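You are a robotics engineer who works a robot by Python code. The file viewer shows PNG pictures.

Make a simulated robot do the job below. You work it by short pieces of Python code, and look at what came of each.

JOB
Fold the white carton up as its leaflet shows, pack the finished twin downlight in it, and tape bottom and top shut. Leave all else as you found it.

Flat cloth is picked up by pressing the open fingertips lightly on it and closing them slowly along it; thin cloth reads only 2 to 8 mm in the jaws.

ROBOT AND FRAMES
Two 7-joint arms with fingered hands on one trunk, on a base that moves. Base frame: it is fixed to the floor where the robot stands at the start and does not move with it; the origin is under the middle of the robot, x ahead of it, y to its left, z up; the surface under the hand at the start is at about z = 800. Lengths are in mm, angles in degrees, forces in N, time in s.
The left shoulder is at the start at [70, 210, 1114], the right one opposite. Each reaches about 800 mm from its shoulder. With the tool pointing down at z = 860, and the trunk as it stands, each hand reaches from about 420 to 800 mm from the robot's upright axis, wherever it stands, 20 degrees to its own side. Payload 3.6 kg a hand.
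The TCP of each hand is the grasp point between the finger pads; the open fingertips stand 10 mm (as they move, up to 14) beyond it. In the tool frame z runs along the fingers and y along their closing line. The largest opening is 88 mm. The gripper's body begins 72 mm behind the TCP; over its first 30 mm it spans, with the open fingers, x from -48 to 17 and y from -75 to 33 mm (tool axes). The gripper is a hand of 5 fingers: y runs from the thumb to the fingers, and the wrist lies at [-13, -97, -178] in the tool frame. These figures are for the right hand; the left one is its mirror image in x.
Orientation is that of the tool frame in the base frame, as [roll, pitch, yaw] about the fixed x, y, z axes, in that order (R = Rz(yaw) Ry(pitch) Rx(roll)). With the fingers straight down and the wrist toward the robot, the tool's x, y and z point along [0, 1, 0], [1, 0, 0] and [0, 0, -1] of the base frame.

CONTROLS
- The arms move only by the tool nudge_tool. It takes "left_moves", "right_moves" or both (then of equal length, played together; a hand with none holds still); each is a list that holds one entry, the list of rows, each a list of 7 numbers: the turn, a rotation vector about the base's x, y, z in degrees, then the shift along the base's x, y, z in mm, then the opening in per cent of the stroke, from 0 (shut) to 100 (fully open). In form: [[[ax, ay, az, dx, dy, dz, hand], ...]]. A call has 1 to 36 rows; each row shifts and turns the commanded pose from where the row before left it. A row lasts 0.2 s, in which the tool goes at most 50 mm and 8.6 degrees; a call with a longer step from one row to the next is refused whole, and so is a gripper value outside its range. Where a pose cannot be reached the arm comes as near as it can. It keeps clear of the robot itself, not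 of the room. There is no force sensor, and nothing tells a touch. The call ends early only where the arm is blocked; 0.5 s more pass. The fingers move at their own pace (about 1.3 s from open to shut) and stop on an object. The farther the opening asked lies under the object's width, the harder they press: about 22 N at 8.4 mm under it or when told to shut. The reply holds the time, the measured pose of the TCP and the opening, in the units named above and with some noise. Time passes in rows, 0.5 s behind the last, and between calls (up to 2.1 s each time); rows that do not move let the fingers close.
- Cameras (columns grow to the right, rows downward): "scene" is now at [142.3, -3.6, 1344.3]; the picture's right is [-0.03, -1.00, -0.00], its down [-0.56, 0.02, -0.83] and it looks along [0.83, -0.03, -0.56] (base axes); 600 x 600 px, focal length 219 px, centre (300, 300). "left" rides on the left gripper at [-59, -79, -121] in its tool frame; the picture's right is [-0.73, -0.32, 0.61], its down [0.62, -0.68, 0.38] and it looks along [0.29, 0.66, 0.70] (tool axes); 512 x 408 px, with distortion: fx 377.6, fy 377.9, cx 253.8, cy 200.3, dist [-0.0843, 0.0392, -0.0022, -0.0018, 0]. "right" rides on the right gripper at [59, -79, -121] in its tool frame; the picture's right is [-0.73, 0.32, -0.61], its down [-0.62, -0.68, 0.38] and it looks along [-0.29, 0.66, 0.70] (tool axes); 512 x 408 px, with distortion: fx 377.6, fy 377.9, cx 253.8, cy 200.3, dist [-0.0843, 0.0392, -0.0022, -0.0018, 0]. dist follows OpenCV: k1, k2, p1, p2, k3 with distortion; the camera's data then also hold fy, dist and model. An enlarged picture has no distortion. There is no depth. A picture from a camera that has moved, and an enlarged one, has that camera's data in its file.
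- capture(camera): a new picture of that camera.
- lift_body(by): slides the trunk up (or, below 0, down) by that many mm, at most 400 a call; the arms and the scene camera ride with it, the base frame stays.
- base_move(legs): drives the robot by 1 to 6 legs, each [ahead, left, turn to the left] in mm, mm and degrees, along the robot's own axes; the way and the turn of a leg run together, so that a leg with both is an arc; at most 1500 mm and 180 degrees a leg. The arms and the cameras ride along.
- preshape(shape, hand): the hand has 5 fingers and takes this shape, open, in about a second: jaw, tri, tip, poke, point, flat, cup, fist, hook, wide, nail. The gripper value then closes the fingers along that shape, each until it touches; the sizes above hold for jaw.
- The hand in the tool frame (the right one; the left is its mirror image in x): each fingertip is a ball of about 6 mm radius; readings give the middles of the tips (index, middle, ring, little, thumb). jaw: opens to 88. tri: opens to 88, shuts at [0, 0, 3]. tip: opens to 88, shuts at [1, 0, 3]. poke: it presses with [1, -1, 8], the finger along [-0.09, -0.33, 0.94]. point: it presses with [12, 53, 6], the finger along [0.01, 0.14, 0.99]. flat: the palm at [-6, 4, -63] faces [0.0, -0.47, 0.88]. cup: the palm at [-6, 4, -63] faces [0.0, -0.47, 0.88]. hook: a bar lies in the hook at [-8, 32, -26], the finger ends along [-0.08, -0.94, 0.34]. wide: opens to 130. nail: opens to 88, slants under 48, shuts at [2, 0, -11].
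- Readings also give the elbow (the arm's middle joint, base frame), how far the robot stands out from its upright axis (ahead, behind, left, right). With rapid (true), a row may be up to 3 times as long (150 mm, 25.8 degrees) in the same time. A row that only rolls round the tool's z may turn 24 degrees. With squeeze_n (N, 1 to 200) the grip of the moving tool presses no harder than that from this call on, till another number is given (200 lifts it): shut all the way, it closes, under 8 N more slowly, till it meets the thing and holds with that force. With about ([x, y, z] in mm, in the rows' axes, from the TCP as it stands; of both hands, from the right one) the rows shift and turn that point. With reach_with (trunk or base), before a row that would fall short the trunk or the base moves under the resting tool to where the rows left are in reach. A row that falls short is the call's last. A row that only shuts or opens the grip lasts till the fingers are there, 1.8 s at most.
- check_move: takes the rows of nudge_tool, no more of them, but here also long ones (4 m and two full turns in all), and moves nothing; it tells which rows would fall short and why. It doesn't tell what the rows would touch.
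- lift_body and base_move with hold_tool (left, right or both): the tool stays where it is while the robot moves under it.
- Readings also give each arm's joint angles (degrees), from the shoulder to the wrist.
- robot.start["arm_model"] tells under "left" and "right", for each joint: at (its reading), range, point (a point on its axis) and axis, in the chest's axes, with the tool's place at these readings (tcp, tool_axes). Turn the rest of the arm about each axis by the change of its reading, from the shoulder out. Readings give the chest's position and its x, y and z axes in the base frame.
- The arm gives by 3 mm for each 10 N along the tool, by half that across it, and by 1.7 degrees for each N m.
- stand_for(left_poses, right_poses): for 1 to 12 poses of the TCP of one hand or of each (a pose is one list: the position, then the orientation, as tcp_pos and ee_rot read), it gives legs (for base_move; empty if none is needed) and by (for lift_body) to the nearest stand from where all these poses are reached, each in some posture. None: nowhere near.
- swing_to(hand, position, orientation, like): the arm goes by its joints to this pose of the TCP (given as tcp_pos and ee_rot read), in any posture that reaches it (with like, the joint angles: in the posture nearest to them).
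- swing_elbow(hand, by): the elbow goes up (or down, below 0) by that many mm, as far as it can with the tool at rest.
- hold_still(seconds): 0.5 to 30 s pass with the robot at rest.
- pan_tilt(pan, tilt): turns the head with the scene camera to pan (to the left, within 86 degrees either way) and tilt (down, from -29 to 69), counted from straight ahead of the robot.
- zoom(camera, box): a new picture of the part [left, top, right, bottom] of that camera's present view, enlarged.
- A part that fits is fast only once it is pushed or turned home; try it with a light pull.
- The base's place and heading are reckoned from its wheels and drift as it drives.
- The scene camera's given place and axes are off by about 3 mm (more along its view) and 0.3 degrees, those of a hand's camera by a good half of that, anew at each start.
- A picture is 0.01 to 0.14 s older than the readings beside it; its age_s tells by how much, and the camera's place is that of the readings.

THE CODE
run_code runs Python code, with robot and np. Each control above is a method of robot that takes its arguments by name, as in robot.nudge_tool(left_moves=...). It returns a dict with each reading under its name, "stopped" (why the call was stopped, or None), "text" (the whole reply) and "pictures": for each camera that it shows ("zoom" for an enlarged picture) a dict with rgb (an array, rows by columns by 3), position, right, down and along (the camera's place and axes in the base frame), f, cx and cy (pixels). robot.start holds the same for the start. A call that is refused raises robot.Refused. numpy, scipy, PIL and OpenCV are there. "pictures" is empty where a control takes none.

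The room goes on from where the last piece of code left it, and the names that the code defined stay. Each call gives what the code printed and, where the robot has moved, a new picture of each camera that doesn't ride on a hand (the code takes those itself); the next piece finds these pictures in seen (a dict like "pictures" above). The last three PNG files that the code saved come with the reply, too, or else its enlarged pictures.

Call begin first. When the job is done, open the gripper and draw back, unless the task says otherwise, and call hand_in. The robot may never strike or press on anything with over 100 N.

Request:
begin()

```text
The code runs in /workdir/runs/start0.
clock: 0.0
left_tcp_pos: [567.5, 151.8, 1068.6]
left_ee_rot: [-179.9, -0.1, 90.0]
left_opening: 87.4
left_shape: jaw
left_fingertips: [[-4.8, 48.3, 1.7], [9.1, 49.8, 3.5], [23.3, 50.2, -0.2], [35.8, 48.5, -15.8], [-0.7, -50.2, 1.2]]
left_joint angles: [108.0, 43.4, -89.2, 102.0, 73.7, -80.9, 59.8]
left_elbow: [300.3, 399.6, 1191.0]
right_tcp_pos: [486.5, -294.1, 964.3]
right_ee_rot: [180.0, 0.0, 90.0]
right_opening: 87.4
right_shape: jaw
right_fingertips: [[5.0, 49.6, 2.8], [-9.4, 49.3, 3.2], [-22.4, 49.6, 0.0], [-35.6, 48.1, -16.1], [-0.3, -49.9, 1.3]]
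right_joint angles: [53.7, 71.1, -42.6, 124.1, 60.6, -80.7, 46.1]
right_elbow: [176.6, -492.5, 1060.3]
trunk travel left (down, up): [-650.0, 290.0]
robot x, y, heading: [-1.6, 0.9, 0.1]
stands out: [632.0, 267.0, 464.0, 569.0]
chest position: [2.6, -0.0, 1114.8]
chest axes: [[1.0, 0.0, -0.0027], [0.0, 1.0, 0.0005], [0.0027, -0.0005, 1.0]]
head pan, tilt: [-1.8, 33.7]
at 0 s; pictures: scene
```

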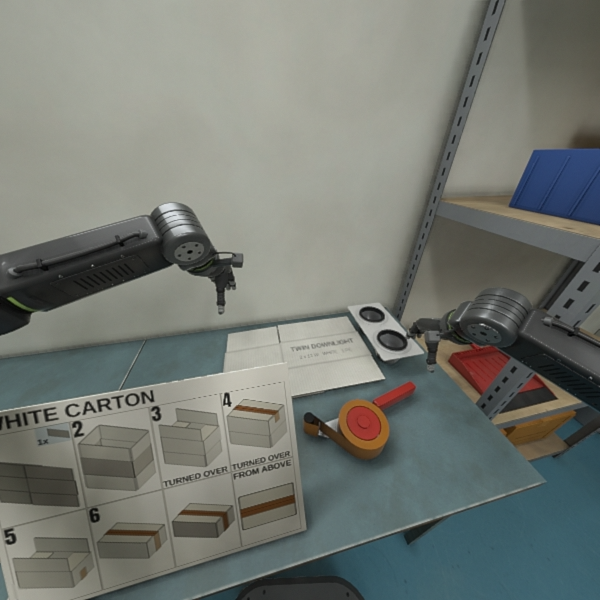

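```python
print(robot.start.keys())
print(robot.start['arm_model'])
from PIL import Image
r=robot.zoom(camera='scene',box=[0,350,320,600])
print(r['text'])
r=robot.zoom(camera='scene',box=[210,280,450,480])
print(r['pictures']['zoom']['rgb'].shape)
```

```text
dict_keys(['stopped', 'text', 'clock', 'left_tcp_pos', 'left_ee_rot', 'left_opening', 'left_shape', 'left_fingertips', 'left_joint angles', 'left_elbow', 'right_tcp_pos', 'right_ee_rot', 'right_opening', 'right_shape', 'right_fingertips', 'right_joint angles', 'right_elbow', 'trunk travel left (down, up)', 'robot x, y, heading', 'stands out', 'chest position', 'chest axes', 'head pan, tilt', 'pictures', 'arm_model'])
{'left': {'at': [107.97, 43.4, -89.22, 101.99, 73.69, -80.94, 59.82], 'range': [[-66.0, 170.0], [-23.0, 147.0], [-147.0, 147.0], [2.0, 144.0], [-164.0, 164.0], [-81.0, 81.0], [-172.0, 172.0]], 'point': [[67.0, 142.9, 0.3], [67.0, 210.9, 0.2], [130.6, 274.1, 21.0], [297.7, 400.6, 76.0], [367.1, 336.2, 100.2], [464.3, 167.2, 134.9], [497.6, 167.3, 91.1]], 'axis': [[0.0, -1.0, 0.0005], [-0.311, 0.0005, 0.9504], [-0.6905, -0.6873, -0.2256], [0.3199, -0.0104, -0.9474], [-0.4911, 0.8533, -0.1753], [-0.6878, -0.5033, -0.5231], [-0.6052, -0.0004, 0.7961]], 'slides': [False, False, False, False, False, False, False], 'tcp': [562.0, 154.7, -42.5], 'tool_axes': [[-0.0008, 1.0, -0.0002], [1.0, 0.0008, 0.0042], [0.0042, -0.0002, -1.0]]}, 'right': {'at': [53.68, 71.11, -42.63, 124.1, 60.61, -80.74, 46.11], 'range': [[-66.0, 170.0], [-23.0, 147.0], [-147.0, 147.0], [2.0, 144.0], [-164.0, 164.0], [-81.0, 81.0], [-172.0, 172.0]], 'point': [[67.0, -141.8, 0.4], [67.0, -209.7, 0.4], [91.1, -296.8, -17.1], [174.9, -493.6, -51.7], [256.5, -446.5, -26.2], [383.5, -305.4, 30.3], [416.8, -305.5, -13.4]], 'axis': [[0.0, -1.0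, 0.0005], [-0.5901, -0.0004, -0.8073], [0.2614, -0.9462, -0.1906], [-0.1624, -0.2377, 0.9577], [0.6413, 0.7122, 0.2855], [0.5737, -0.6922, 0.4379], [0.6061, -0.0009, -0.7954]], 'slides': [False, False, False, False, False, False, False], 'tcp': [481.3, -293.1, -147.0], 'tool_axes': [[-0.0006, 1.0, -0.0016], [1.0, 0.0006, 0.0053], [0.0053, -0.0016, -1.0]]}}
1.88 times; it has an f, cx and cy of its own
(600, 600, 3)
at 0 s; pictures: 002_zoom.png, 003_zoom.png
```

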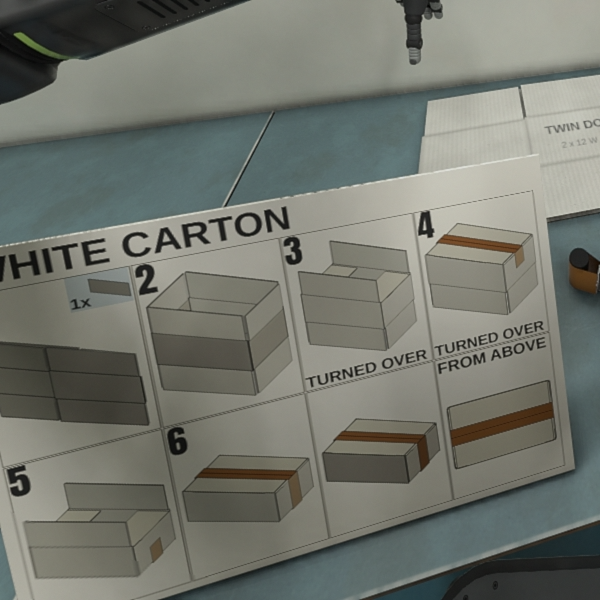

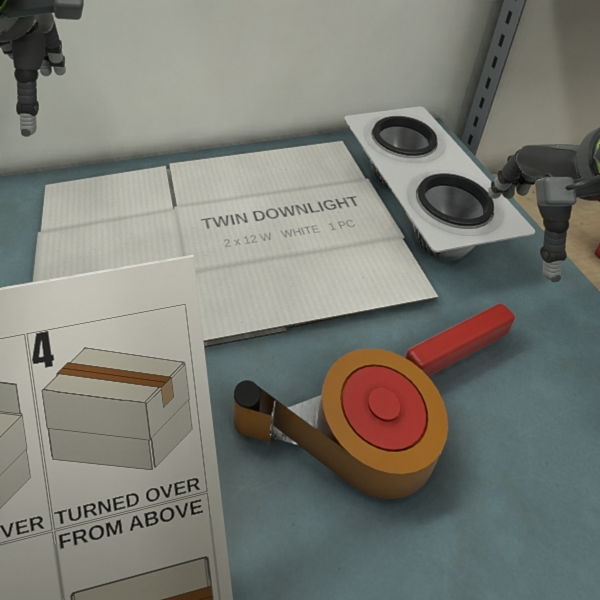

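```python
r=robot.pan_tilt(pan=25,tilt=55)
print(r['text'])
r=robot.capture(camera='scene')
Image.fromarray(r['pictures']['scene']['rgb']).save('a.png')
print({k:v for k,v in r['pictures']['scene'].items() if k!='rgb'})
```

```text
clock: 1.3
left_tcp_pos: [567.7, 152.3, 1068.9]
left_ee_rot: [-179.9, -0.1, 90.0]
left_opening: 87.4
left_shape: jaw
left_fingertips: [[-4.8, 48.3, 1.7], [9.1, 49.8, 3.5], [23.3, 50.2, -0.2], [35.8, 48.5, -15.8], [-0.7, -50.2, 1.2]]
left_joint angles: [108.0, 43.4, -89.2, 101.9, 73.8, -81.0, 59.7]
left_elbow: [300.3, 399.6, 1191.0]
right_tcp_pos: [486.6, -294.5, 964.5]
right_ee_rot: [-179.9, 0.0, 90.0]
right_opening: 87.4
right_shape: jaw
right_fingertips: [[5.0, 49.6, 2.8], [-9.4, 49.3, 3.2], [-22.4, 49.6, 0.0], [-35.6, 48.1, -16.1], [-0.3, -49.9, 1.3]]
right_joint angles: [53.7, 71.1, -42.6, 124.0, 60.7, -80.7, 46.0]
right_elbow: [176.6, -492.5, 1060.3]
trunk travel left (down, up): [-650.0, 290.0]
robot x, y, heading: [-1.6, 0.9, 0.1]
stands out: [632.0, 267.0, 464.0, 569.0]
chest position: [2.6, -0.0, 1114.8]
chest axes: [[1.0, 0.0, -0.0027], [0.0, 1.0, 0.0005], [0.0027, -0.0005, 1.0]]
head pan, tilt: [25.0, 54.9]
{'position': array([ 119. ,   29.8, 1314.3]), 'right': array([ 0.4221, -0.9066, -0.0016]), 'down': array([-0.7432, -0.345 , -0.5732]), 'along': array([ 0.5191,  0.2431, -0.8194]), 'f': 218.8, 'cx': 300.0, 'cy': 300.0, 'age_s': 0.019}
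at 1 s; pictures: scene, a.png
```

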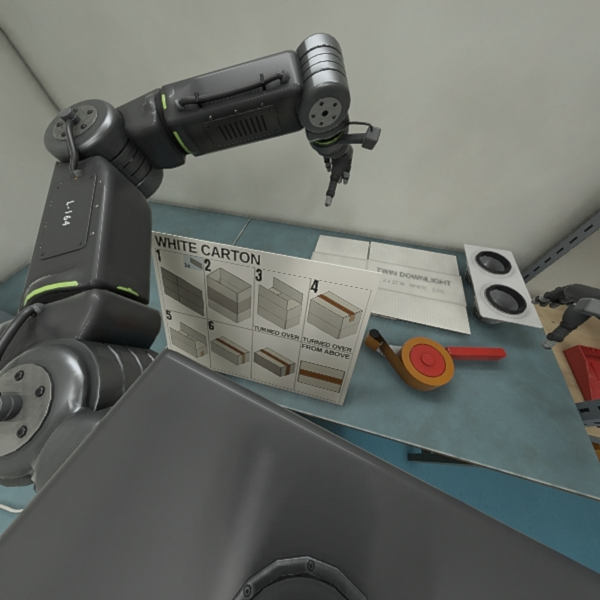

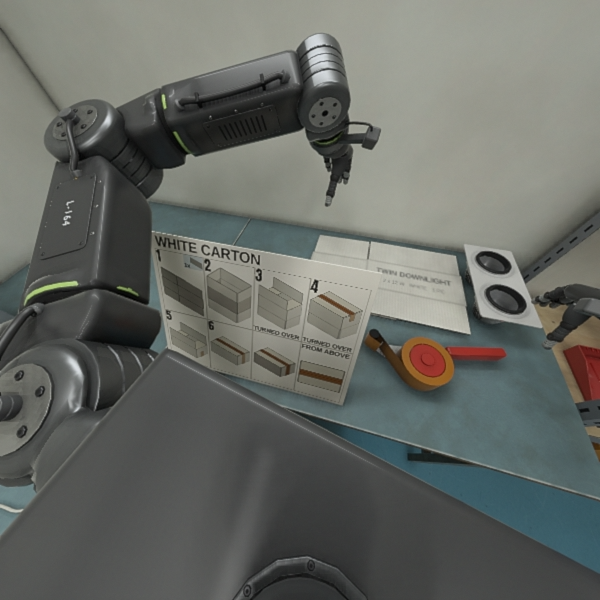

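```python
r=robot.zoom(camera='scene',box=[150,230,270,350])
r=robot.zoom(camera='scene',box=[250,250,380,380])
r=robot.zoom(camera='scene',box=[155,290,265,400])
r=robot.zoom(camera='scene',box=[245,310,355,420])
```

```text
at 1 s; pictures: 008_zoom.png, 009_zoom.png, 010_zoom.png
```

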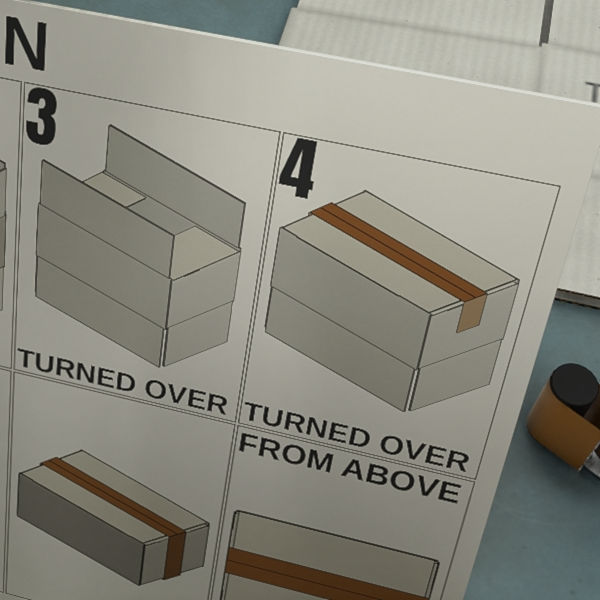

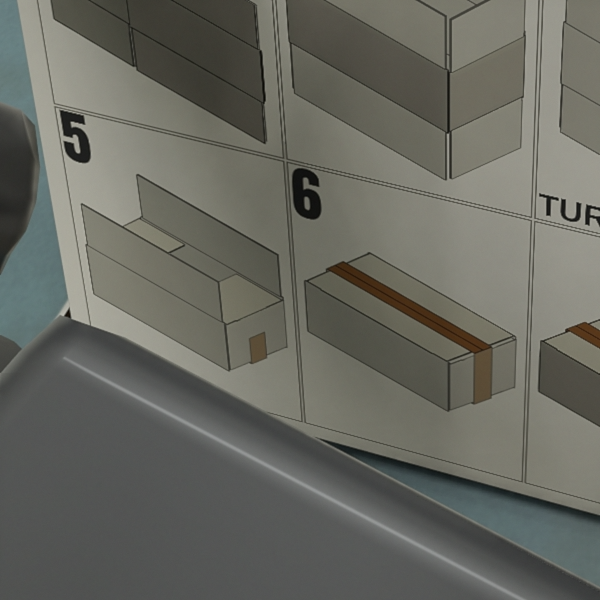

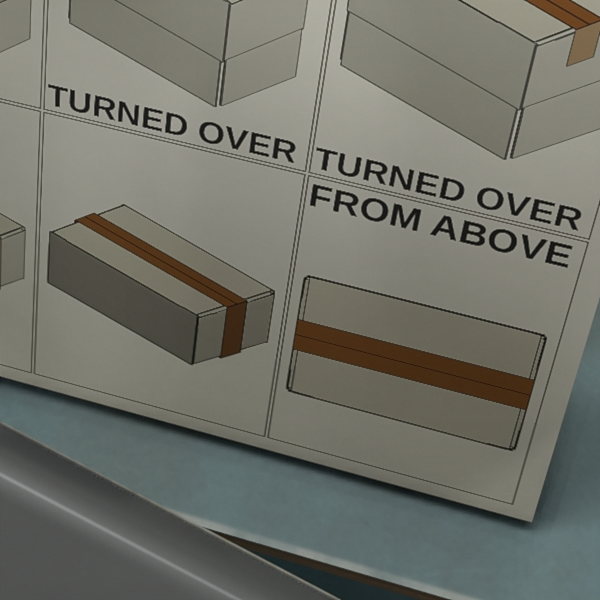

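```python
r=robot.zoom(camera='scene',box=[150,230,270,350])
r=robot.pan_tilt(pan=-10,tilt=48)
r=robot.zoom(camera='scene',box=[170,190,450,470])
r=robot.zoom(camera='scene',box=[250,290,410,450])
```

```text
at 3 s; pictures: scene, 011_zoom.png, 013_zoom.png, 014_zoom.png
```

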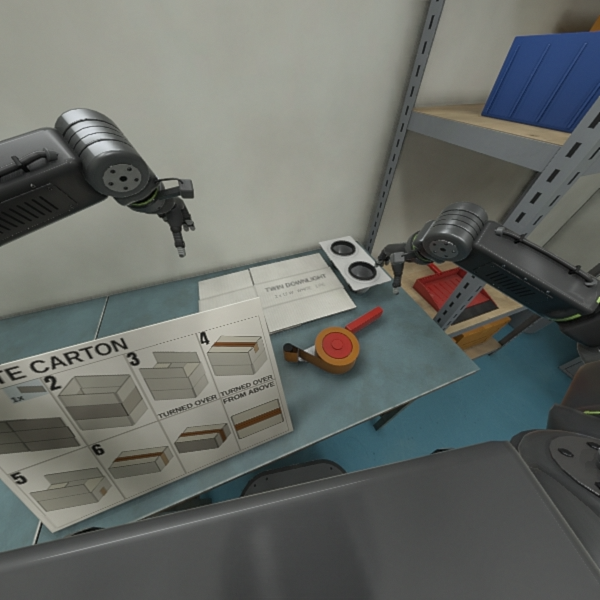

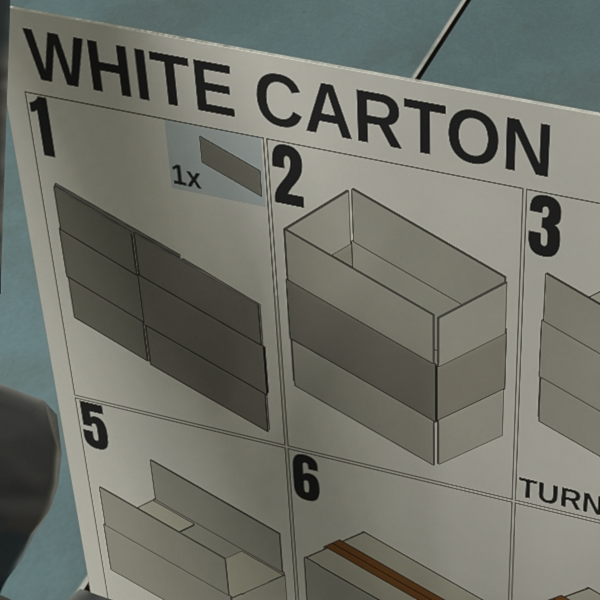

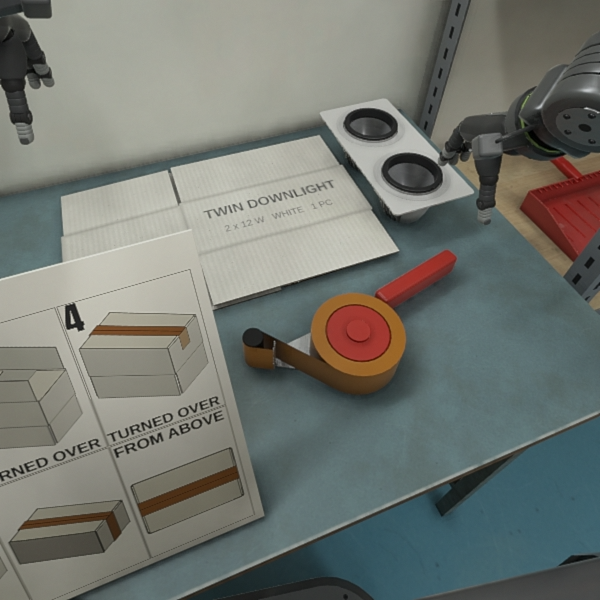

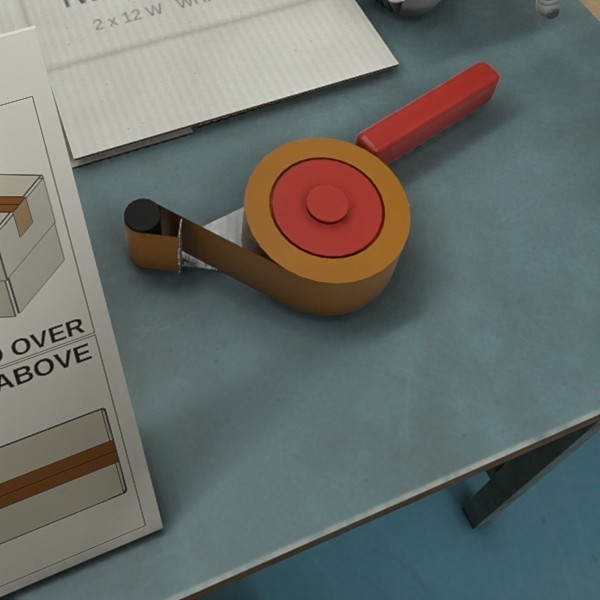

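```python
import cv2, json
from PIL import Image, ImageDraw
from scipy.spatial.transform import Rotation as Rot
np.set_printoptions(precision=1,suppress=True,linewidth=160)
def ray(p,u,v):
    if 'dist' in p and p.get('dist') is not None and np.any(np.array(p['dist'])!=0):
        K=np.array([[p['f'],0,p['cx']],[0,p.get('fy',p['f']),p['cy']],[0,0,1.]])
        x,y=cv2.undistortPoints(np.array([[[u,v]]],float),K,np.array(p['dist'],float)).ravel()
    else:
        x=(u-p['cx'])/p['f'];y=(v-p['cy'])/p.get('fy',p['f'])
    d=np.array(p['along'])+x*np.array(p['right'])+y*np.array(p['down'])
    return np.array(p['position'],float),d/np.linalg.norm(d)
def onz(p,u,v,z):
    o,d=ray(p,u,v);return o+d*(z-o[2])/d[2]
def onplane(p,u,v,pt,n):
    o,d=ray(p,u,v);n=np.array(n,float);return o+d*((np.array(pt)-o)@n)/(d@n)
def proj(p,P):
    P=np.atleast_2d(np.array(P,float))-np.array(p['position'])
    z=P@np.array(p['along']);x=P@np.array(p['right'])/z;y=P@np.array(p['down'])/z
    if 'dist' in p and p.get('dist') is not None:
        k1,k2,p1,p2,k3=p['dist'];r2=x*x+y*y;r2c=np.minimum(r2,1.2);c=1+k1*r2c+k2*r2c**2+k3*r2c**3
        x,y=x*c+2*p1*x*y+p2*(r2+2*x*x),y*c+p1*(r2+2*y*y)+2*p2*x*y
    u=p['cx']+p['f']*x;v=p['cy']+p.get('fy',p['f'])*y
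    u=np.where(z>0,u,-9999);v=np.where(z>0,v,-9999)
    return np.stack([u,v],-1)
def tri(obs):
    A=np.zeros((3,3));b=np.zeros(3);rs=[]
    for p,u,v in obs:
        o,d=ray(p,u,v);M=np.eye(3)-np.outer(d,d);A+=M;b+=M@o;rs.append((M,o))
    X=np.linalg.solve(A,b)
    return X,[round(float(np.linalg.norm(M@(X-o))),1) for M,o in rs]
def cap(c,name=None,sc=1):
    p=robot.capture(camera=c)['pictures'][c]
    if name: save(p,name,sc)
    return p
def save(p,name,sc=1):
    im=Image.fromarray(p['rgb'])
    if sc!=1: im=im.resize((int(im.width*sc),int(im.height*sc)),Image.BICUBIC)
    im.save(name)
def zoom(c,box,name=None):
    p=robot.zoom(camera=c,box=[int(round(b)) for b in box])['pictures']['zoom']
    if name: save(p,name)
    return p
def ortho(p,z,xr,yr,s=1.5,name='o.png',grid=50):
    H=int((xr[1]-xr[0])*s);W=int((yr[1]-yr[0])*s)
    X=xr[1]-np.arange(H)/s;Y=yr[1]-np.arange(W)/s
    XX,YY=np.meshgrid(X,Y,indexing='ij')
    uv=proj(p,np.stack([XX.ravel(),YY.ravel(),np.full(XX.size,z)],-1)).reshape(H,W,2).astype(np.float32)
    im=cv2.remap(p['rgb'],uv[...,0]-0.5,uv[...,1]-0.5,cv2.INTER_LINEAR)
    im=Image.fromarray(im);d=ImageDraw.Draw(im,'RGBA')
    for x in range(int(np.ceil(xr[0]/grid))*grid,int(xr[1])+1,grid):
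        r=(xr[1]-x)*s;d.line([0,r,W,r],fill=(255,255,0,70));d.text((2,r),str(x),fill=(255,0,0,255))
    for y in range(int(np.ceil(yr[0]/grid))*grid,int(yr[1])+1,grid):
        c=(yr[1]-y)*s;d.line([c,0,c,H],fill=(255,255,0,70));d.text((c+2,2),str(y),fill=(255,0,0,255))
    im.save(name)
pl=cap('left','l.png',1.5);pr=cap('right','r.png',1.5);ps=cap('scene')
print({k:v for k,v in pl.items() if k!='rgb'})
ortho(ps,800,(150,950),(-600,600),s=1)
```

```text
{'position': array([ 489.4,   95.5, 1190.8]), 'right': array([-0.3, -0.7, -0.6]), 'down': array([-0.7,  0.6, -0.4]), 'along': array([ 0.7,  0.3, -0.7]), 'f': 377.6, 'cx': 253.8, 'cy': 200.3, 'fy': 377.9, 'dist': array([-0.1,  0. , -0. , -0. ,  0. ]), 'model': 'radial', 'age_s': 0.037}
at 3 s; pictures: l.png, r.png, o.png
```

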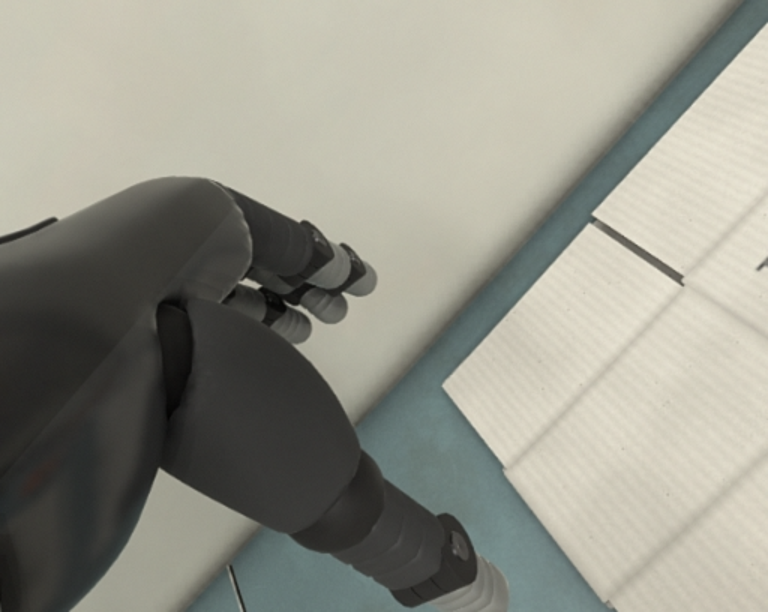

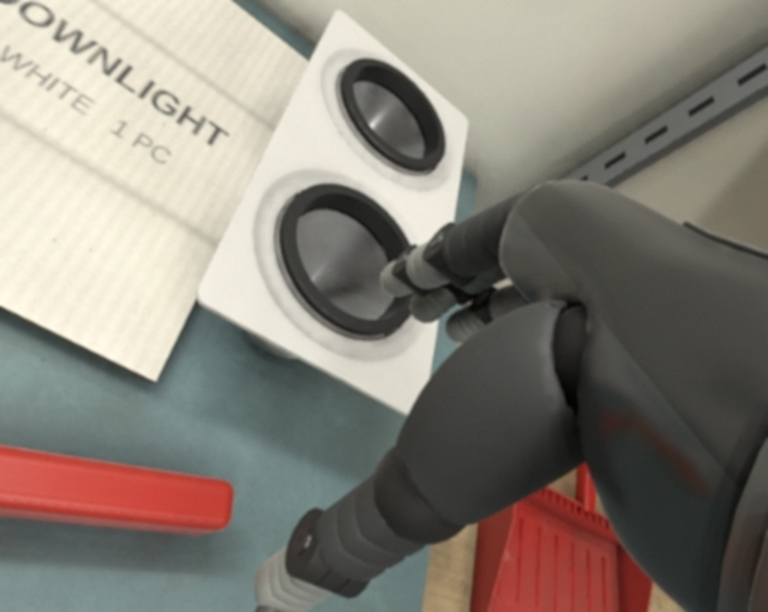

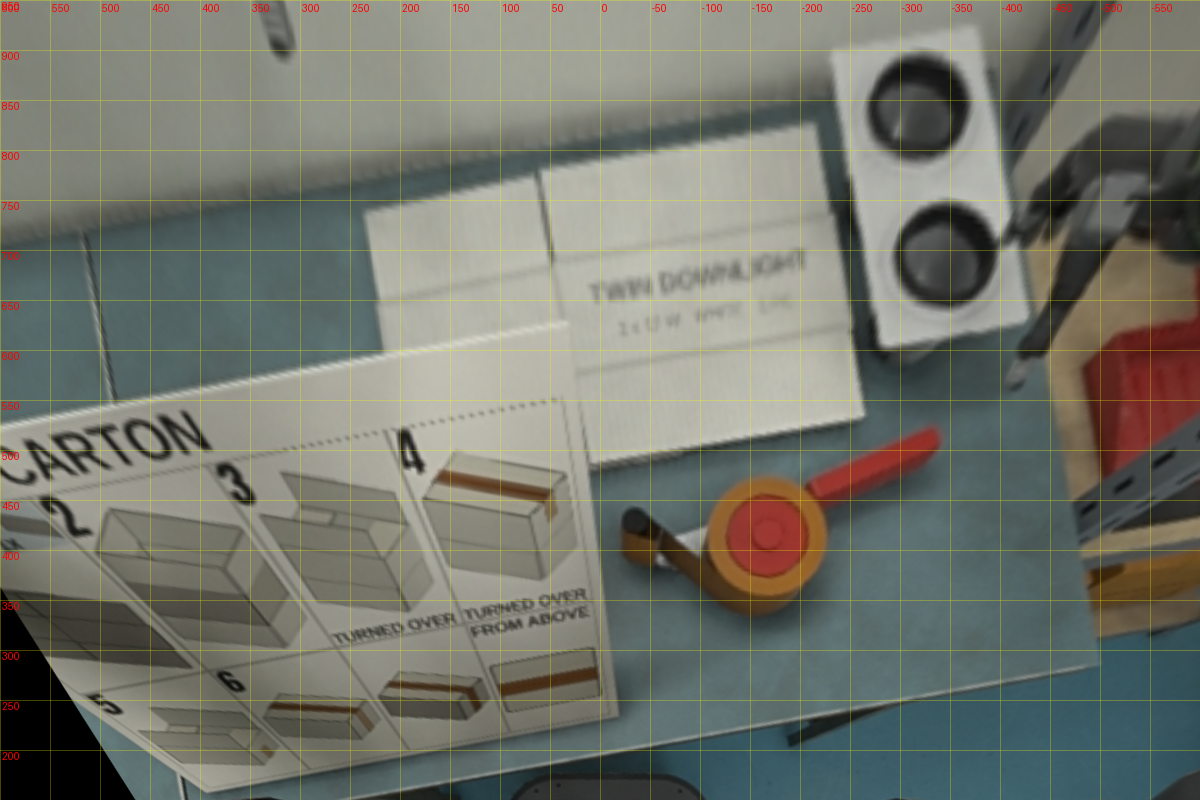

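```python
P0=dict(robot.start['pictures']['scene']); P1=ps
r=robot.lift_body(by=200)
print(r['text'])
r=robot.pan_tilt(pan=60,tilt=40); Pa=cap('scene','a.png')
r=robot.pan_tilt(pan=-60,tilt=40); Pb=cap('scene','b.png')
r=robot.pan_tilt(pan=5,tilt=55); P2=cap('scene')
```

```text
clock: 5.8
left_tcp_pos: [568.0, 153.3, 1268.5]
left_ee_rot: [-179.8, -0.1, 90.0]
left_opening: 87.4
left_shape: jaw
left_fingertips: [[-4.8, 48.3, 1.7], [9.1, 49.8, 3.5], [23.3, 50.2, -0.2], [35.8, 48.5, -15.8], [-0.7, -50.2, 1.2]]
left_joint angles: [107.7, 43.5, -89.1, 102.2, 73.5, -81.0, 59.9]
left_elbow: [301.7, 399.7, 1389.0]
right_tcp_pos: [486.1, -293.5, 1163.8]
right_ee_rot: [-179.9, 0.0, 90.0]
right_opening: 87.4
right_shape: jaw
right_fingertips: [[5.0, 49.6, 2.8], [-9.4, 49.3, 3.2], [-22.4, 49.6, 0.0], [-35.6, 48.1, -16.1], [-0.3, -49.9, 1.3]]
right_joint angles: [53.1, 71.1, -42.1, 124.2, 60.5, -80.8, 46.1]
right_elbow: [180.1, -494.2, 1260.3]
trunk travel left (down, up): [-850.0, 90.0]
robot x, y, heading: [-1.6, 0.9, 0.1]
stands out: [632.0, 267.0, 464.0, 569.0]
chest position: [3.2, -0.9, 1315.7]
chest axes: [[1.0, 0.0, -0.0028], [0.0, 1.0, 0.0005], [0.0028, -0.0005, 1.0]]
head pan, tilt: [-10.0, 48.0]
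at 12 s; pictures: scene, a.png, b.png
```

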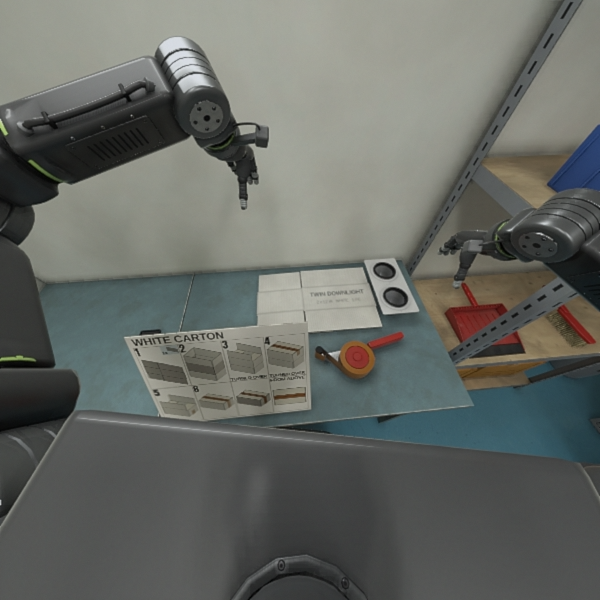

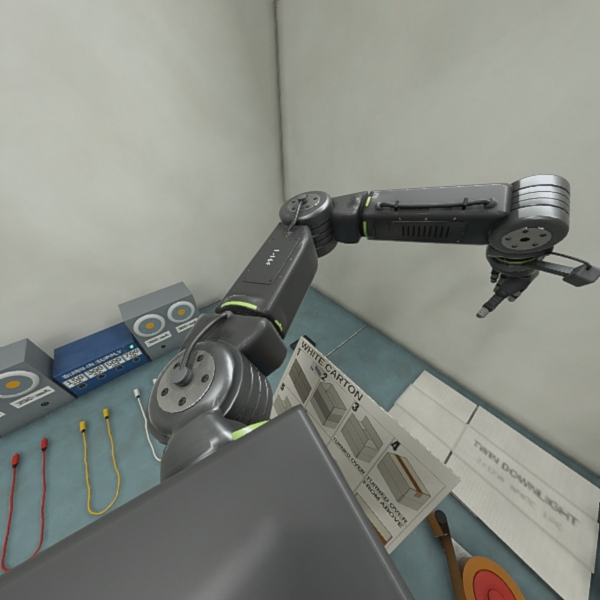

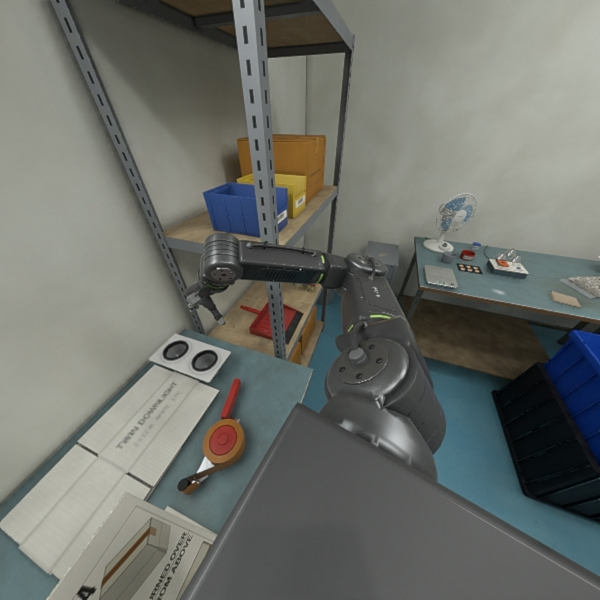

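```python
Z1=zoom('scene',[240,240,430,430])
Z2=zoom('scene',[110,260,320,470])
ortho(Z1,800,(200,900),(-480,300),s=1.3)
```

```text
at 12 s; pictures: o.png
```

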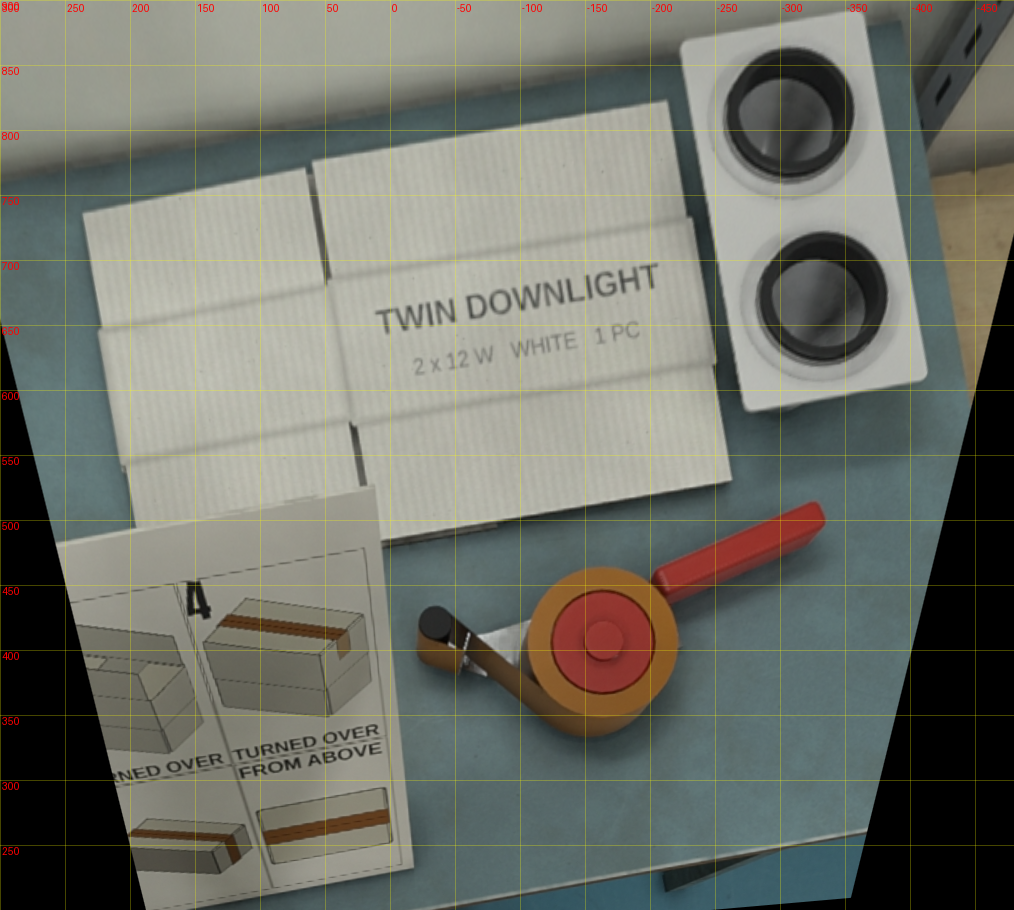

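```python
import os,glob
print(sorted(os.listdir('.')))
im=Image.open(sorted(glob.glob('*zoom.png'))[0]);print(im.info)
save(Z1,'a.png',1.5);save(Z2,'b.png',1.5)
```

```text
['.link', '.mark', '.new', '.shown', 'a.png', 'b.png', 'l.png', 'now.json', 'o.png', 'pics', 'printed.txt', 'r.png']
Traceback (most recent call last):
  File "code8", line 3, in <module>
    im=Image.open(sorted(glob.glob('*zoom.png'))[0]);print(im.info)
                  ~~~~~~~~~~~~~~~~~~~~~~~~~~~~~~^^^
IndexError: list index out of range
at 12 s; pictures: none, as the robot has not moved
```

```python
print(sorted(os.listdir('pics')))
im=Image.open(sorted(glob.glob('pics/*zoom.png'))[0]);print(im.info)
save(Z1,'a.png',1.5);save(Z2,'b.png',1.5)
```

```text
['000_left.json', '000_left.png', '000_right.json', '000_right.png', '000_scene.json', '000_scene.png', '001_scene.json', '001_scene.png', '002_zoom.json', '002_zoom.png', '003_zoom.json', '003_zoom.png', '005_scene.json', '005_scene.png', '006_scene.json', '006_scene.png', '007_zoom.json', '007_zoom.png', '008_zoom.json', '008_zoom.png', '009_zoom.json', '009_zoom.png', '010_zoom.json', '010_zoom.png', '011_zoom.json', '011_zoom.png', '013_zoom.json', '013_zoom.png', '014_zoom.json', '014_zoom.png', '015_scene.json', '015_scene.png', '016_left.json', '016_left.png', '017_right.json', '017_right.png', '018_scene.json', '018_scene.png', '021_scene.json', '021_scene.png', '023_scene.json', '023_scene.png', '025_scene.json', '025_scene.png', '026_scene.json', '026_scene.png', '027_zoom.json', '027_zoom.png', '028_zoom.json', '028_zoom.png']
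{}
at 12 s; pictures: a.png, b.png
```

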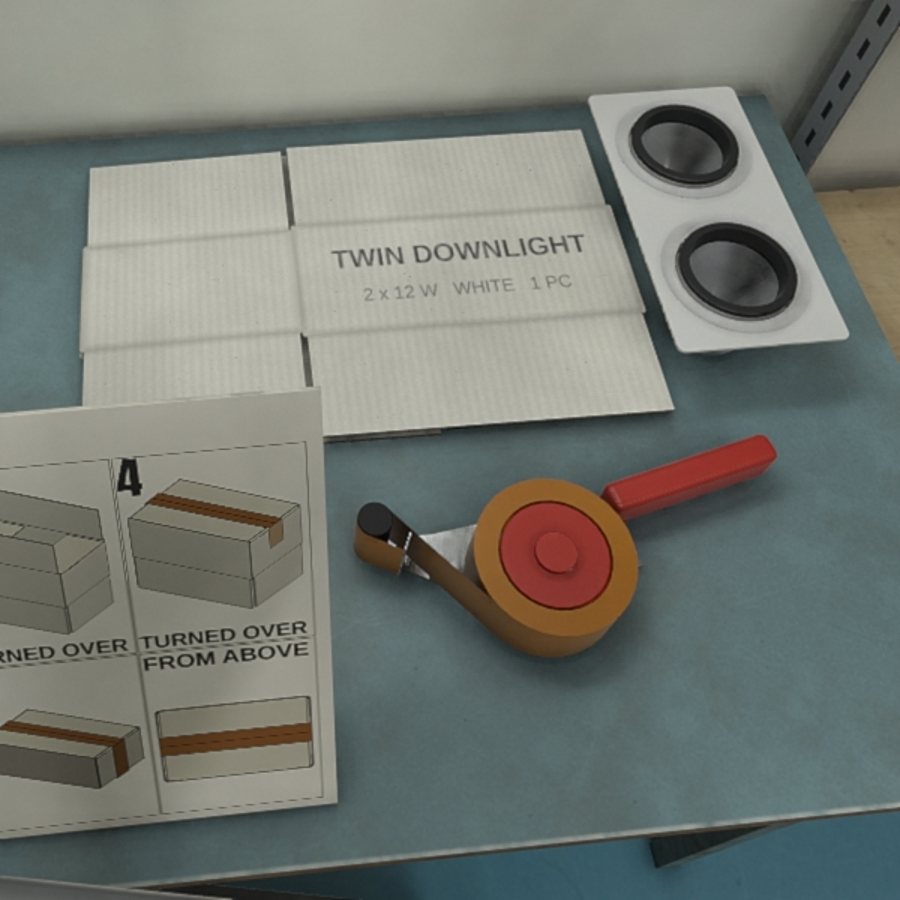

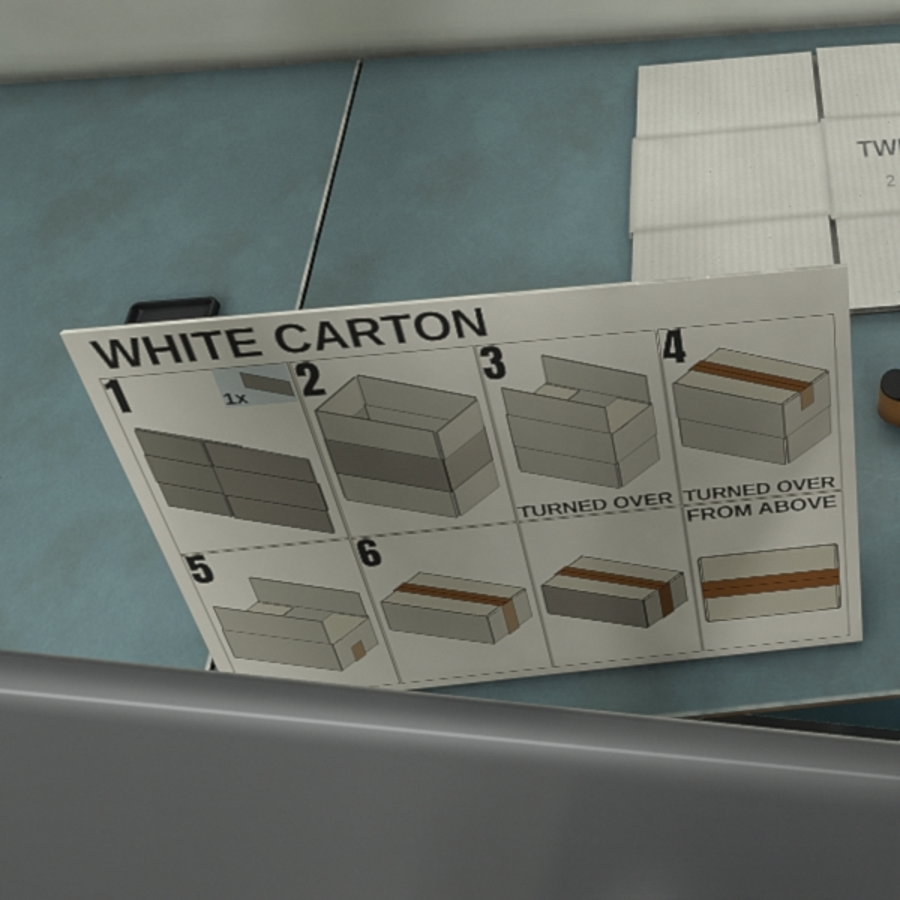

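```python
def load(n):
    d=json.load(open(f'pics/{n}.json'));d['rgb']=np.array(Image.open(f'pics/{n}.png').convert('RGB'));return d
A=load('003_zoom');print({k:v for k,v in A.items() if k!='rgb'})
R0=pr
s=1/1.5
for nm,a,b,c in [('carton NR',(438,297),(675,409),(156,381)),('carton FR',(343,141),(581,130),None),('carton FL',(46,184),(90,168),None),
   ('leaf TR',(193,255),(320,387),None),('dl NL',(433,253),(678,352),(197,303)),('dl NR',(536,235),(850,338),None),('dl FL',(344,117),(587,96),(337,8)),('dl FR',(423,106),(732,86),(468,122)),
   ('roller top',(247,393),(374,518),None),('hub',(385,403),(557,552),None),('handle end',(507,310),(768,442),None)]:
    ob=[(A,*a),(Z1,b[0]*s,b[1]*s)]
    if c: ob.append((R0,c[0]*s,c[1]*s))
    print(nm,*tri(ob))
B=load('002_zoom')
print('leaf BR',*tri([(B,575,470),(Z1,338*s,803*s)]))
print('leaf TL',*tri([(load('011_zoom'),8,6),(Z2,60*s,331*s)]))
print('table corner',*tri([(P0,546,482),(P2,473,405),(Pb,311,370)]))
```

```text
{'position': [142.3, -3.6, 1344.3], 'right': [-0.0321, -0.9995, -0.0004], 'down': [-0.5573, 0.0182, -0.8301], 'along': [0.8297, -0.0264, -0.5576], 'f': 547.0, 'cx': 225.0, 'cy': 100.0, 'age_s': 0.036}
carton NR [ 527.3 -260.3  807.5] [1.3, 0.2, 1.2]
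carton FR [ 803.3 -207.1  819.7] [0.2, 0.2]
carton FL [721.  230.1 818.6] [0.9, 0.9]
leaf TR [ 376.3    9.6 1068.9] [0.3, 0.3]
dl NL [ 546.3 -249.7  859.4] [1.7, 0.7, 1.5]
dl NR [ 565.2 -374.2  865.6] [0.2, 0.2]
dl FL [ 792.6 -199.6  873.1] [0.4, 0.8, 0.4]
dl FR [ 819.1 -327.5  870.7] [1.0, 0.9, 0.6]
roller top [393.3 -30.2 869.5] [0.3, 0.3]
hub [ 379.7 -147.2  871.8] [0.3, 0.3]
handle end [ 487.5 -311.4  839.6] [0.2, 0.2]
leaf BR [224.3 -16.4 857.6] [0.0, 0.0]
leaf TL [ 309.9  428.9 1051.5] [1.6, 1.6]
table corner [ 286.9 -495.1  804.4] [1.9, 1.2, 3.0]
at 12 s; pictures: none, as the robot has not moved
```

```python
import time
TH=np.radians(9.9)
RT=np.array([[np.cos(TH),-np.sin(TH),0],[np.sin(TH),np.cos(TH),0],[0,0,1]])  # table->base
def toT(P): return np.asarray(P,float)@RT
def toB(P): return np.asarray(P,float)@RT.T
save(Pb,'a.png',1.6);save(P1,'b.png',1.6);save(P2,'c.png',1.6)
```

```text
at 12 s; pictures: a.png, b.png, c.png
```

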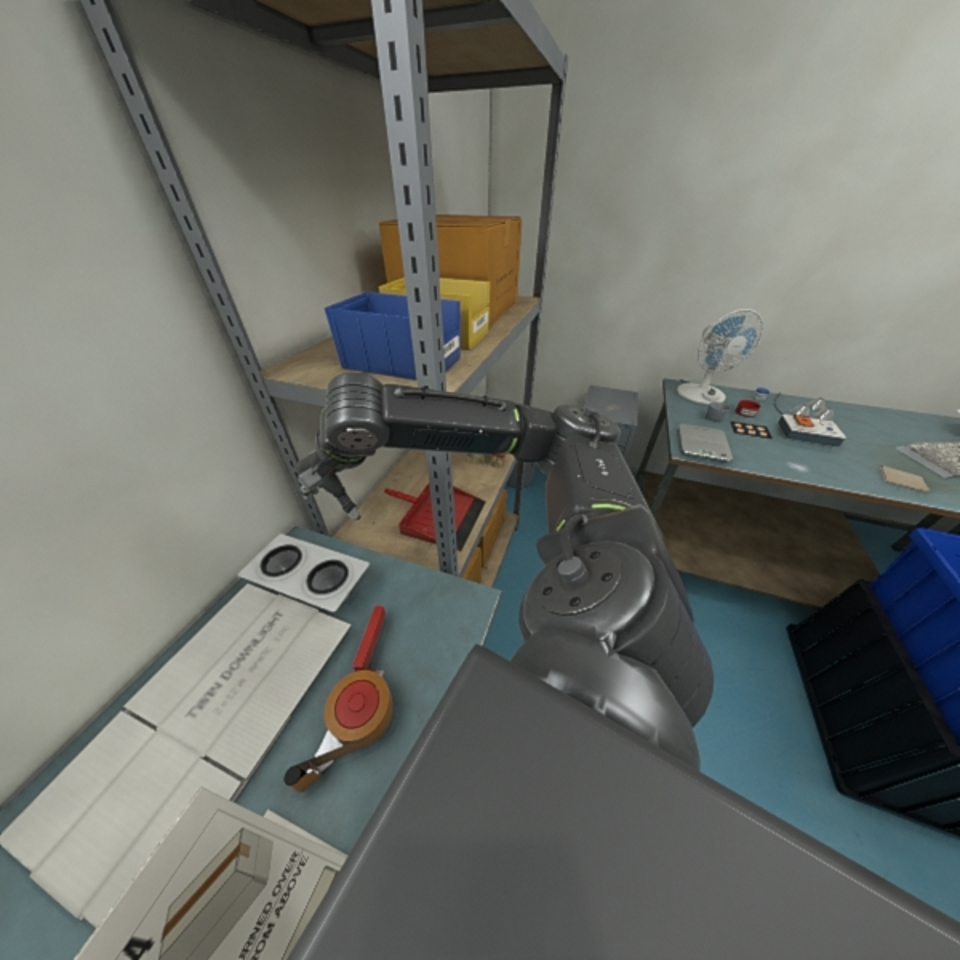

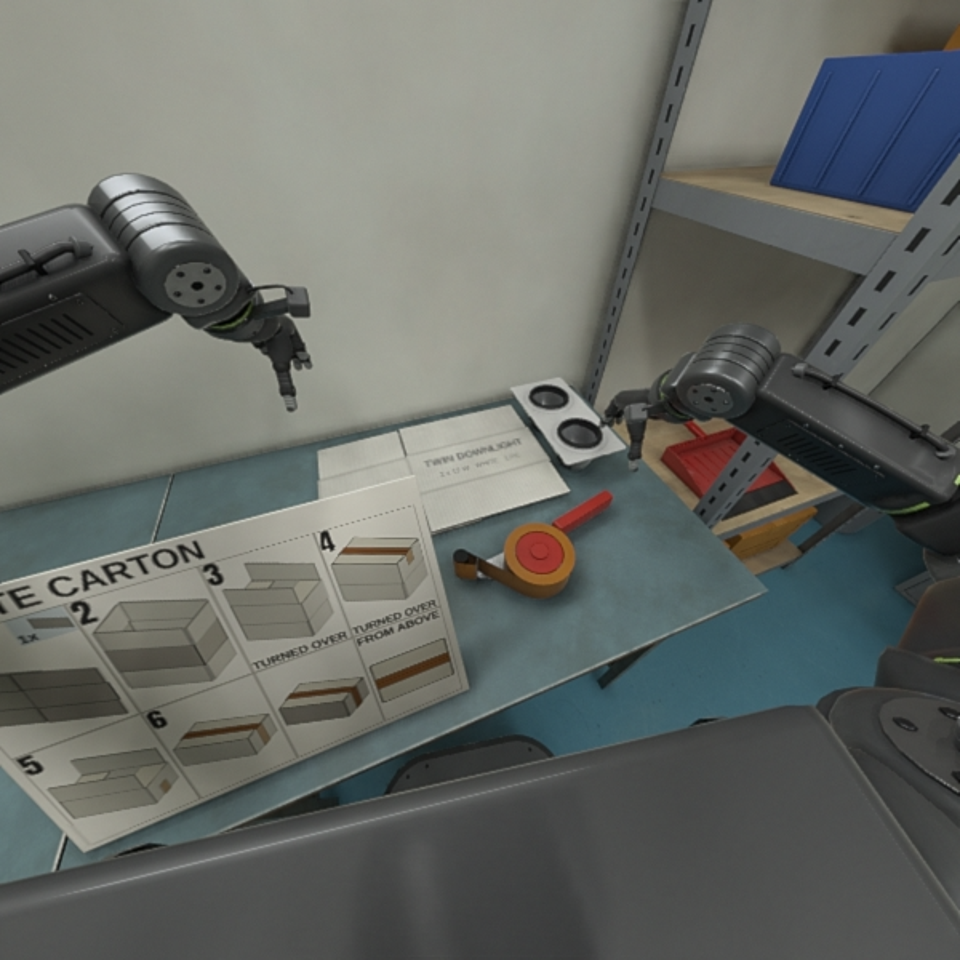

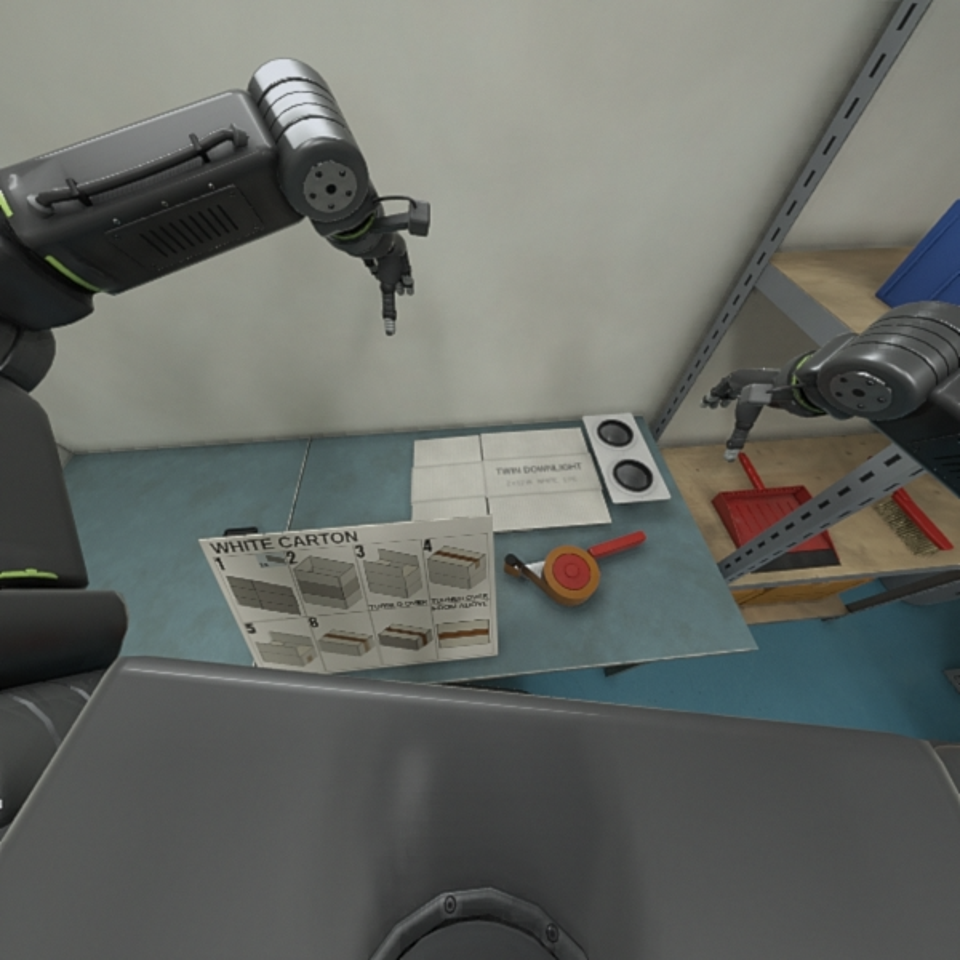

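```python
s=1/1.6
X,e=tri([(Pb,265*s,378*s),(P1,657*s,178*s),(P2,770*s,260*s)]);print('rear beam',toT(X),e)
X,e=tri([(Pb,418*s,392*s),(P1,900*s,232*s)]);print('front beam',toT(X),e)
for z in (800,):
  print(toT(onz(P2,716*s,572*s,z)),toT(onz(P2,756*s,649*s,z)),toT(onz(P2,643*s,418*s,z)),toT(onz(P2,310*s,439*s,z)),toT(onz(P2,240*s,530*s,z)))
AM=robot.start['arm_model']
def fk(hand,q,chest_pos=None,chest_R=None):
    m=AM[hand];R=np.eye(3);t=np.zeros(3);pts=[];axs=[]
    for i in range(7):
        p=np.array(m['point'][i]);a=np.array(m['axis'][i]);a=a/np.linalg.norm(a)
        pts.append(R@p+t);axs.append(R@a)
        Ri=Rot.from_rotvec(a*np.radians(q[i]-m['at'][i])).as_matrix()
        t=t+R@(p-Ri@p);R=R@Ri
    tcp=R@np.array(m['tcp'])+t;Rt=R@np.array(m['tool_axes']).T
    pts=np.array(pts);axs=np.array(axs)
    if chest_pos is not None:
        tcp=chest_R@tcp+chest_pos;Rt=chest_R@Rt;pts=pts@chest_R.T+chest_pos;axs=axs@chest_R.T
    return tcp,Rt,pts,axs
r=robot.hold_still(seconds=0.5)
for h in('left','right'):
    tcp,Rt,pts,axs=fk(h,r[h+'_joint angles'],np.array(r['chest position']),np.array(r['chest axes']).T)
    print(tcp,r[h+'_tcp_pos'],Rot.from_matrix(Rt).as_euler('xyz',degrees=True),r[h+'_ee_rot']);print(pts)
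    print('zero',fk(h,[0]*7)[0],fk(h,[0]*7)[2],np.round(fk(h,[0]*7)[3]*100),np.round(fk(h,[0]*7)[1]*100))
```

```text
rear beam [ 774.4 -606.9 1217.7] [6.6, 5.3, 1.4]
front beam [ 426.5 -672.6 1211.4] [3.4, 3.4]
[ 344.  -532.8  800. ] [ 195.3 -537.6  800. ] [ 795.8 -538.2  800. ] [797.  389.2 800. ] [531.4 495.  800. ]
[ 564.6  154.3 1271. ] [567.6, 153.3, 1269.1] [180.  -0.  90.] [-179.9, -0.1, 90.0]
[[  70.   142.  1315.9]
 [  70.   210.  1315.8]
 [ 133.6  273.3 1336.3]
 [ 300.8  400.1 1390.4]
 [ 370.3  335.7 1414.3]
 [ 467.5  166.6 1448.8]
 [ 500.6  166.8 1404.9]]
zero [  39.3  197.9 -798.2] [[  67.   142.9    0.3]
 [  66.9  210.9    0.3]
 [  67.2  210.8  -91.8]
 [  96.8  210.7 -306.4]
 [  67.9  210.7 -399.8]
 [  68.4  210.6 -597.8]
 [  68.5  210.6 -652.8]] [[   0. -100.    0.]
 [ 100.    0.    0.]
 [  -0.    0.  100.]
 [   0. -100.    0.]
 [  -0.    0.  100.]
 [   0. -100.    0.]
 [  -0.    0.  100.]] [[ -0.  80. -60.]
 [100.  -0.  -0.]
 [ -0. -60. -80.]]
[ 483.  -294.2 1166.4] [486.2, -294.7, 1165.2] [-180.    0.   90.] [-179.9, 0.0, 90.0]
[[  70.  -142.7 1315.8]
 [  70.  -210.6 1315.8]
 [  93.9 -297.7 1298. ]
 [ 177.2 -494.5 1262.4]
 [ 258.9 -447.5 1287.8]
 [ 386.1 -306.5 1344.2]
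 [ 419.2 -306.6 1300.3]]
zero [  39.5 -197.5 -798. ] [[  67.  -141.8    0.4]
 [  67.  -209.7    0.4]
 [  67.3 -209.7  -91.6]
 [  97.  -209.9 -306.3]
 [  68.1 -209.9 -399.5]
 [  68.6 -210.  -597.6]
 [  68.7 -210.  -652.5]] [[   0. -100.    0.]
 [-100.    0.   -0.]
 [   0.   -0. -100.]
 [  -0. -100.    0.]
 [   0.   -0. -100.]
 [  -0. -100.    0.]
 [   0.   -0. -100.]] [[  0.  80. -60.]
 [100.  -0.  -0.]
 [ -0. -60. -80.]]
at 12 s; pictures: scene
```

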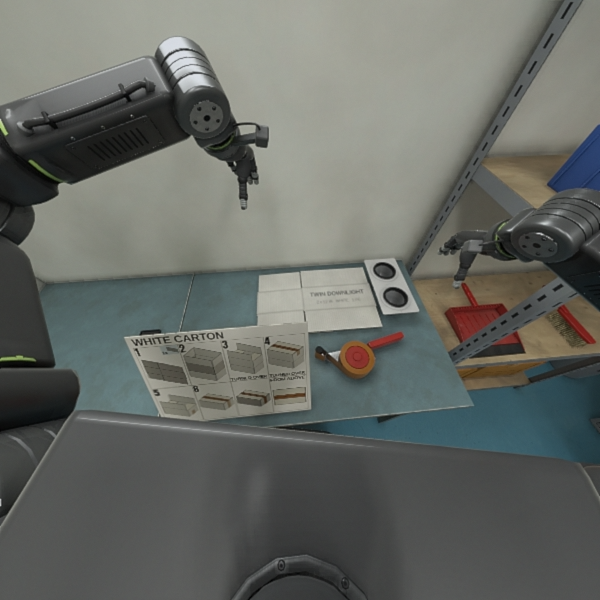

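```python
S={}
def upd(r):
    global S
    if 'left_tcp_pos' in r: S=r
    if r.get('stopped'): print('STOPPED:',r['stopped'])
    return r
def pose(h,r=None):
    r=r or S
    return toT(r[h+'_tcp_pos']), RT.T@Rot.from_euler('xyz',r[h+'_ee_rot'],degrees=True).as_matrix()
def st():
    for h in('left','right'):
        p,R=pose(h)
        print(h,'T',p,'y',np.round(R[:,1],2).tolist(),'z',np.round(R[:,2],2).tolist(),'open',S[h+'_opening'],S[h+'_shape'],'q',np.round(S[h+'_joint angles']).astype(int).tolist(),'elb',toT(S[h+'_elbow']))
    b=S['robot x, y, heading'];print('base T',toT([b[0],b[1],0])[:2],round(b[2]-9.9,1),'chest z',S['chest position'][2],'t',S['clock'])
r=upd(robot.base_move(legs=[[0,0,9.8],[0,-100,0]]));st()
r=upd(robot.pan_tilt(pan=0,tilt=50))
```

```text
left T [ 567.9   50.1 1269.3] y [1.0, -0.0, -0.0] z [-0.0, 0.0, -1.0] open 87.4 jaw q [108, 43, -89, 102, 74, -81, 60] elb [ 301.1  299.3 1390.3]
right T [ 484.7 -397.  1164.6] y [1.0, -0.0, -0.0] z [-0.0, 0.0, -1.0] open 87.4 jaw q [53, 71, -42, 124, 61, -81, 46] elb [ 177.4 -593.4 1264.2]
base T [ -2.5 -97.6] -0.4 chest z 1315.2 t 14.7
at 16 s; pictures: scene
```

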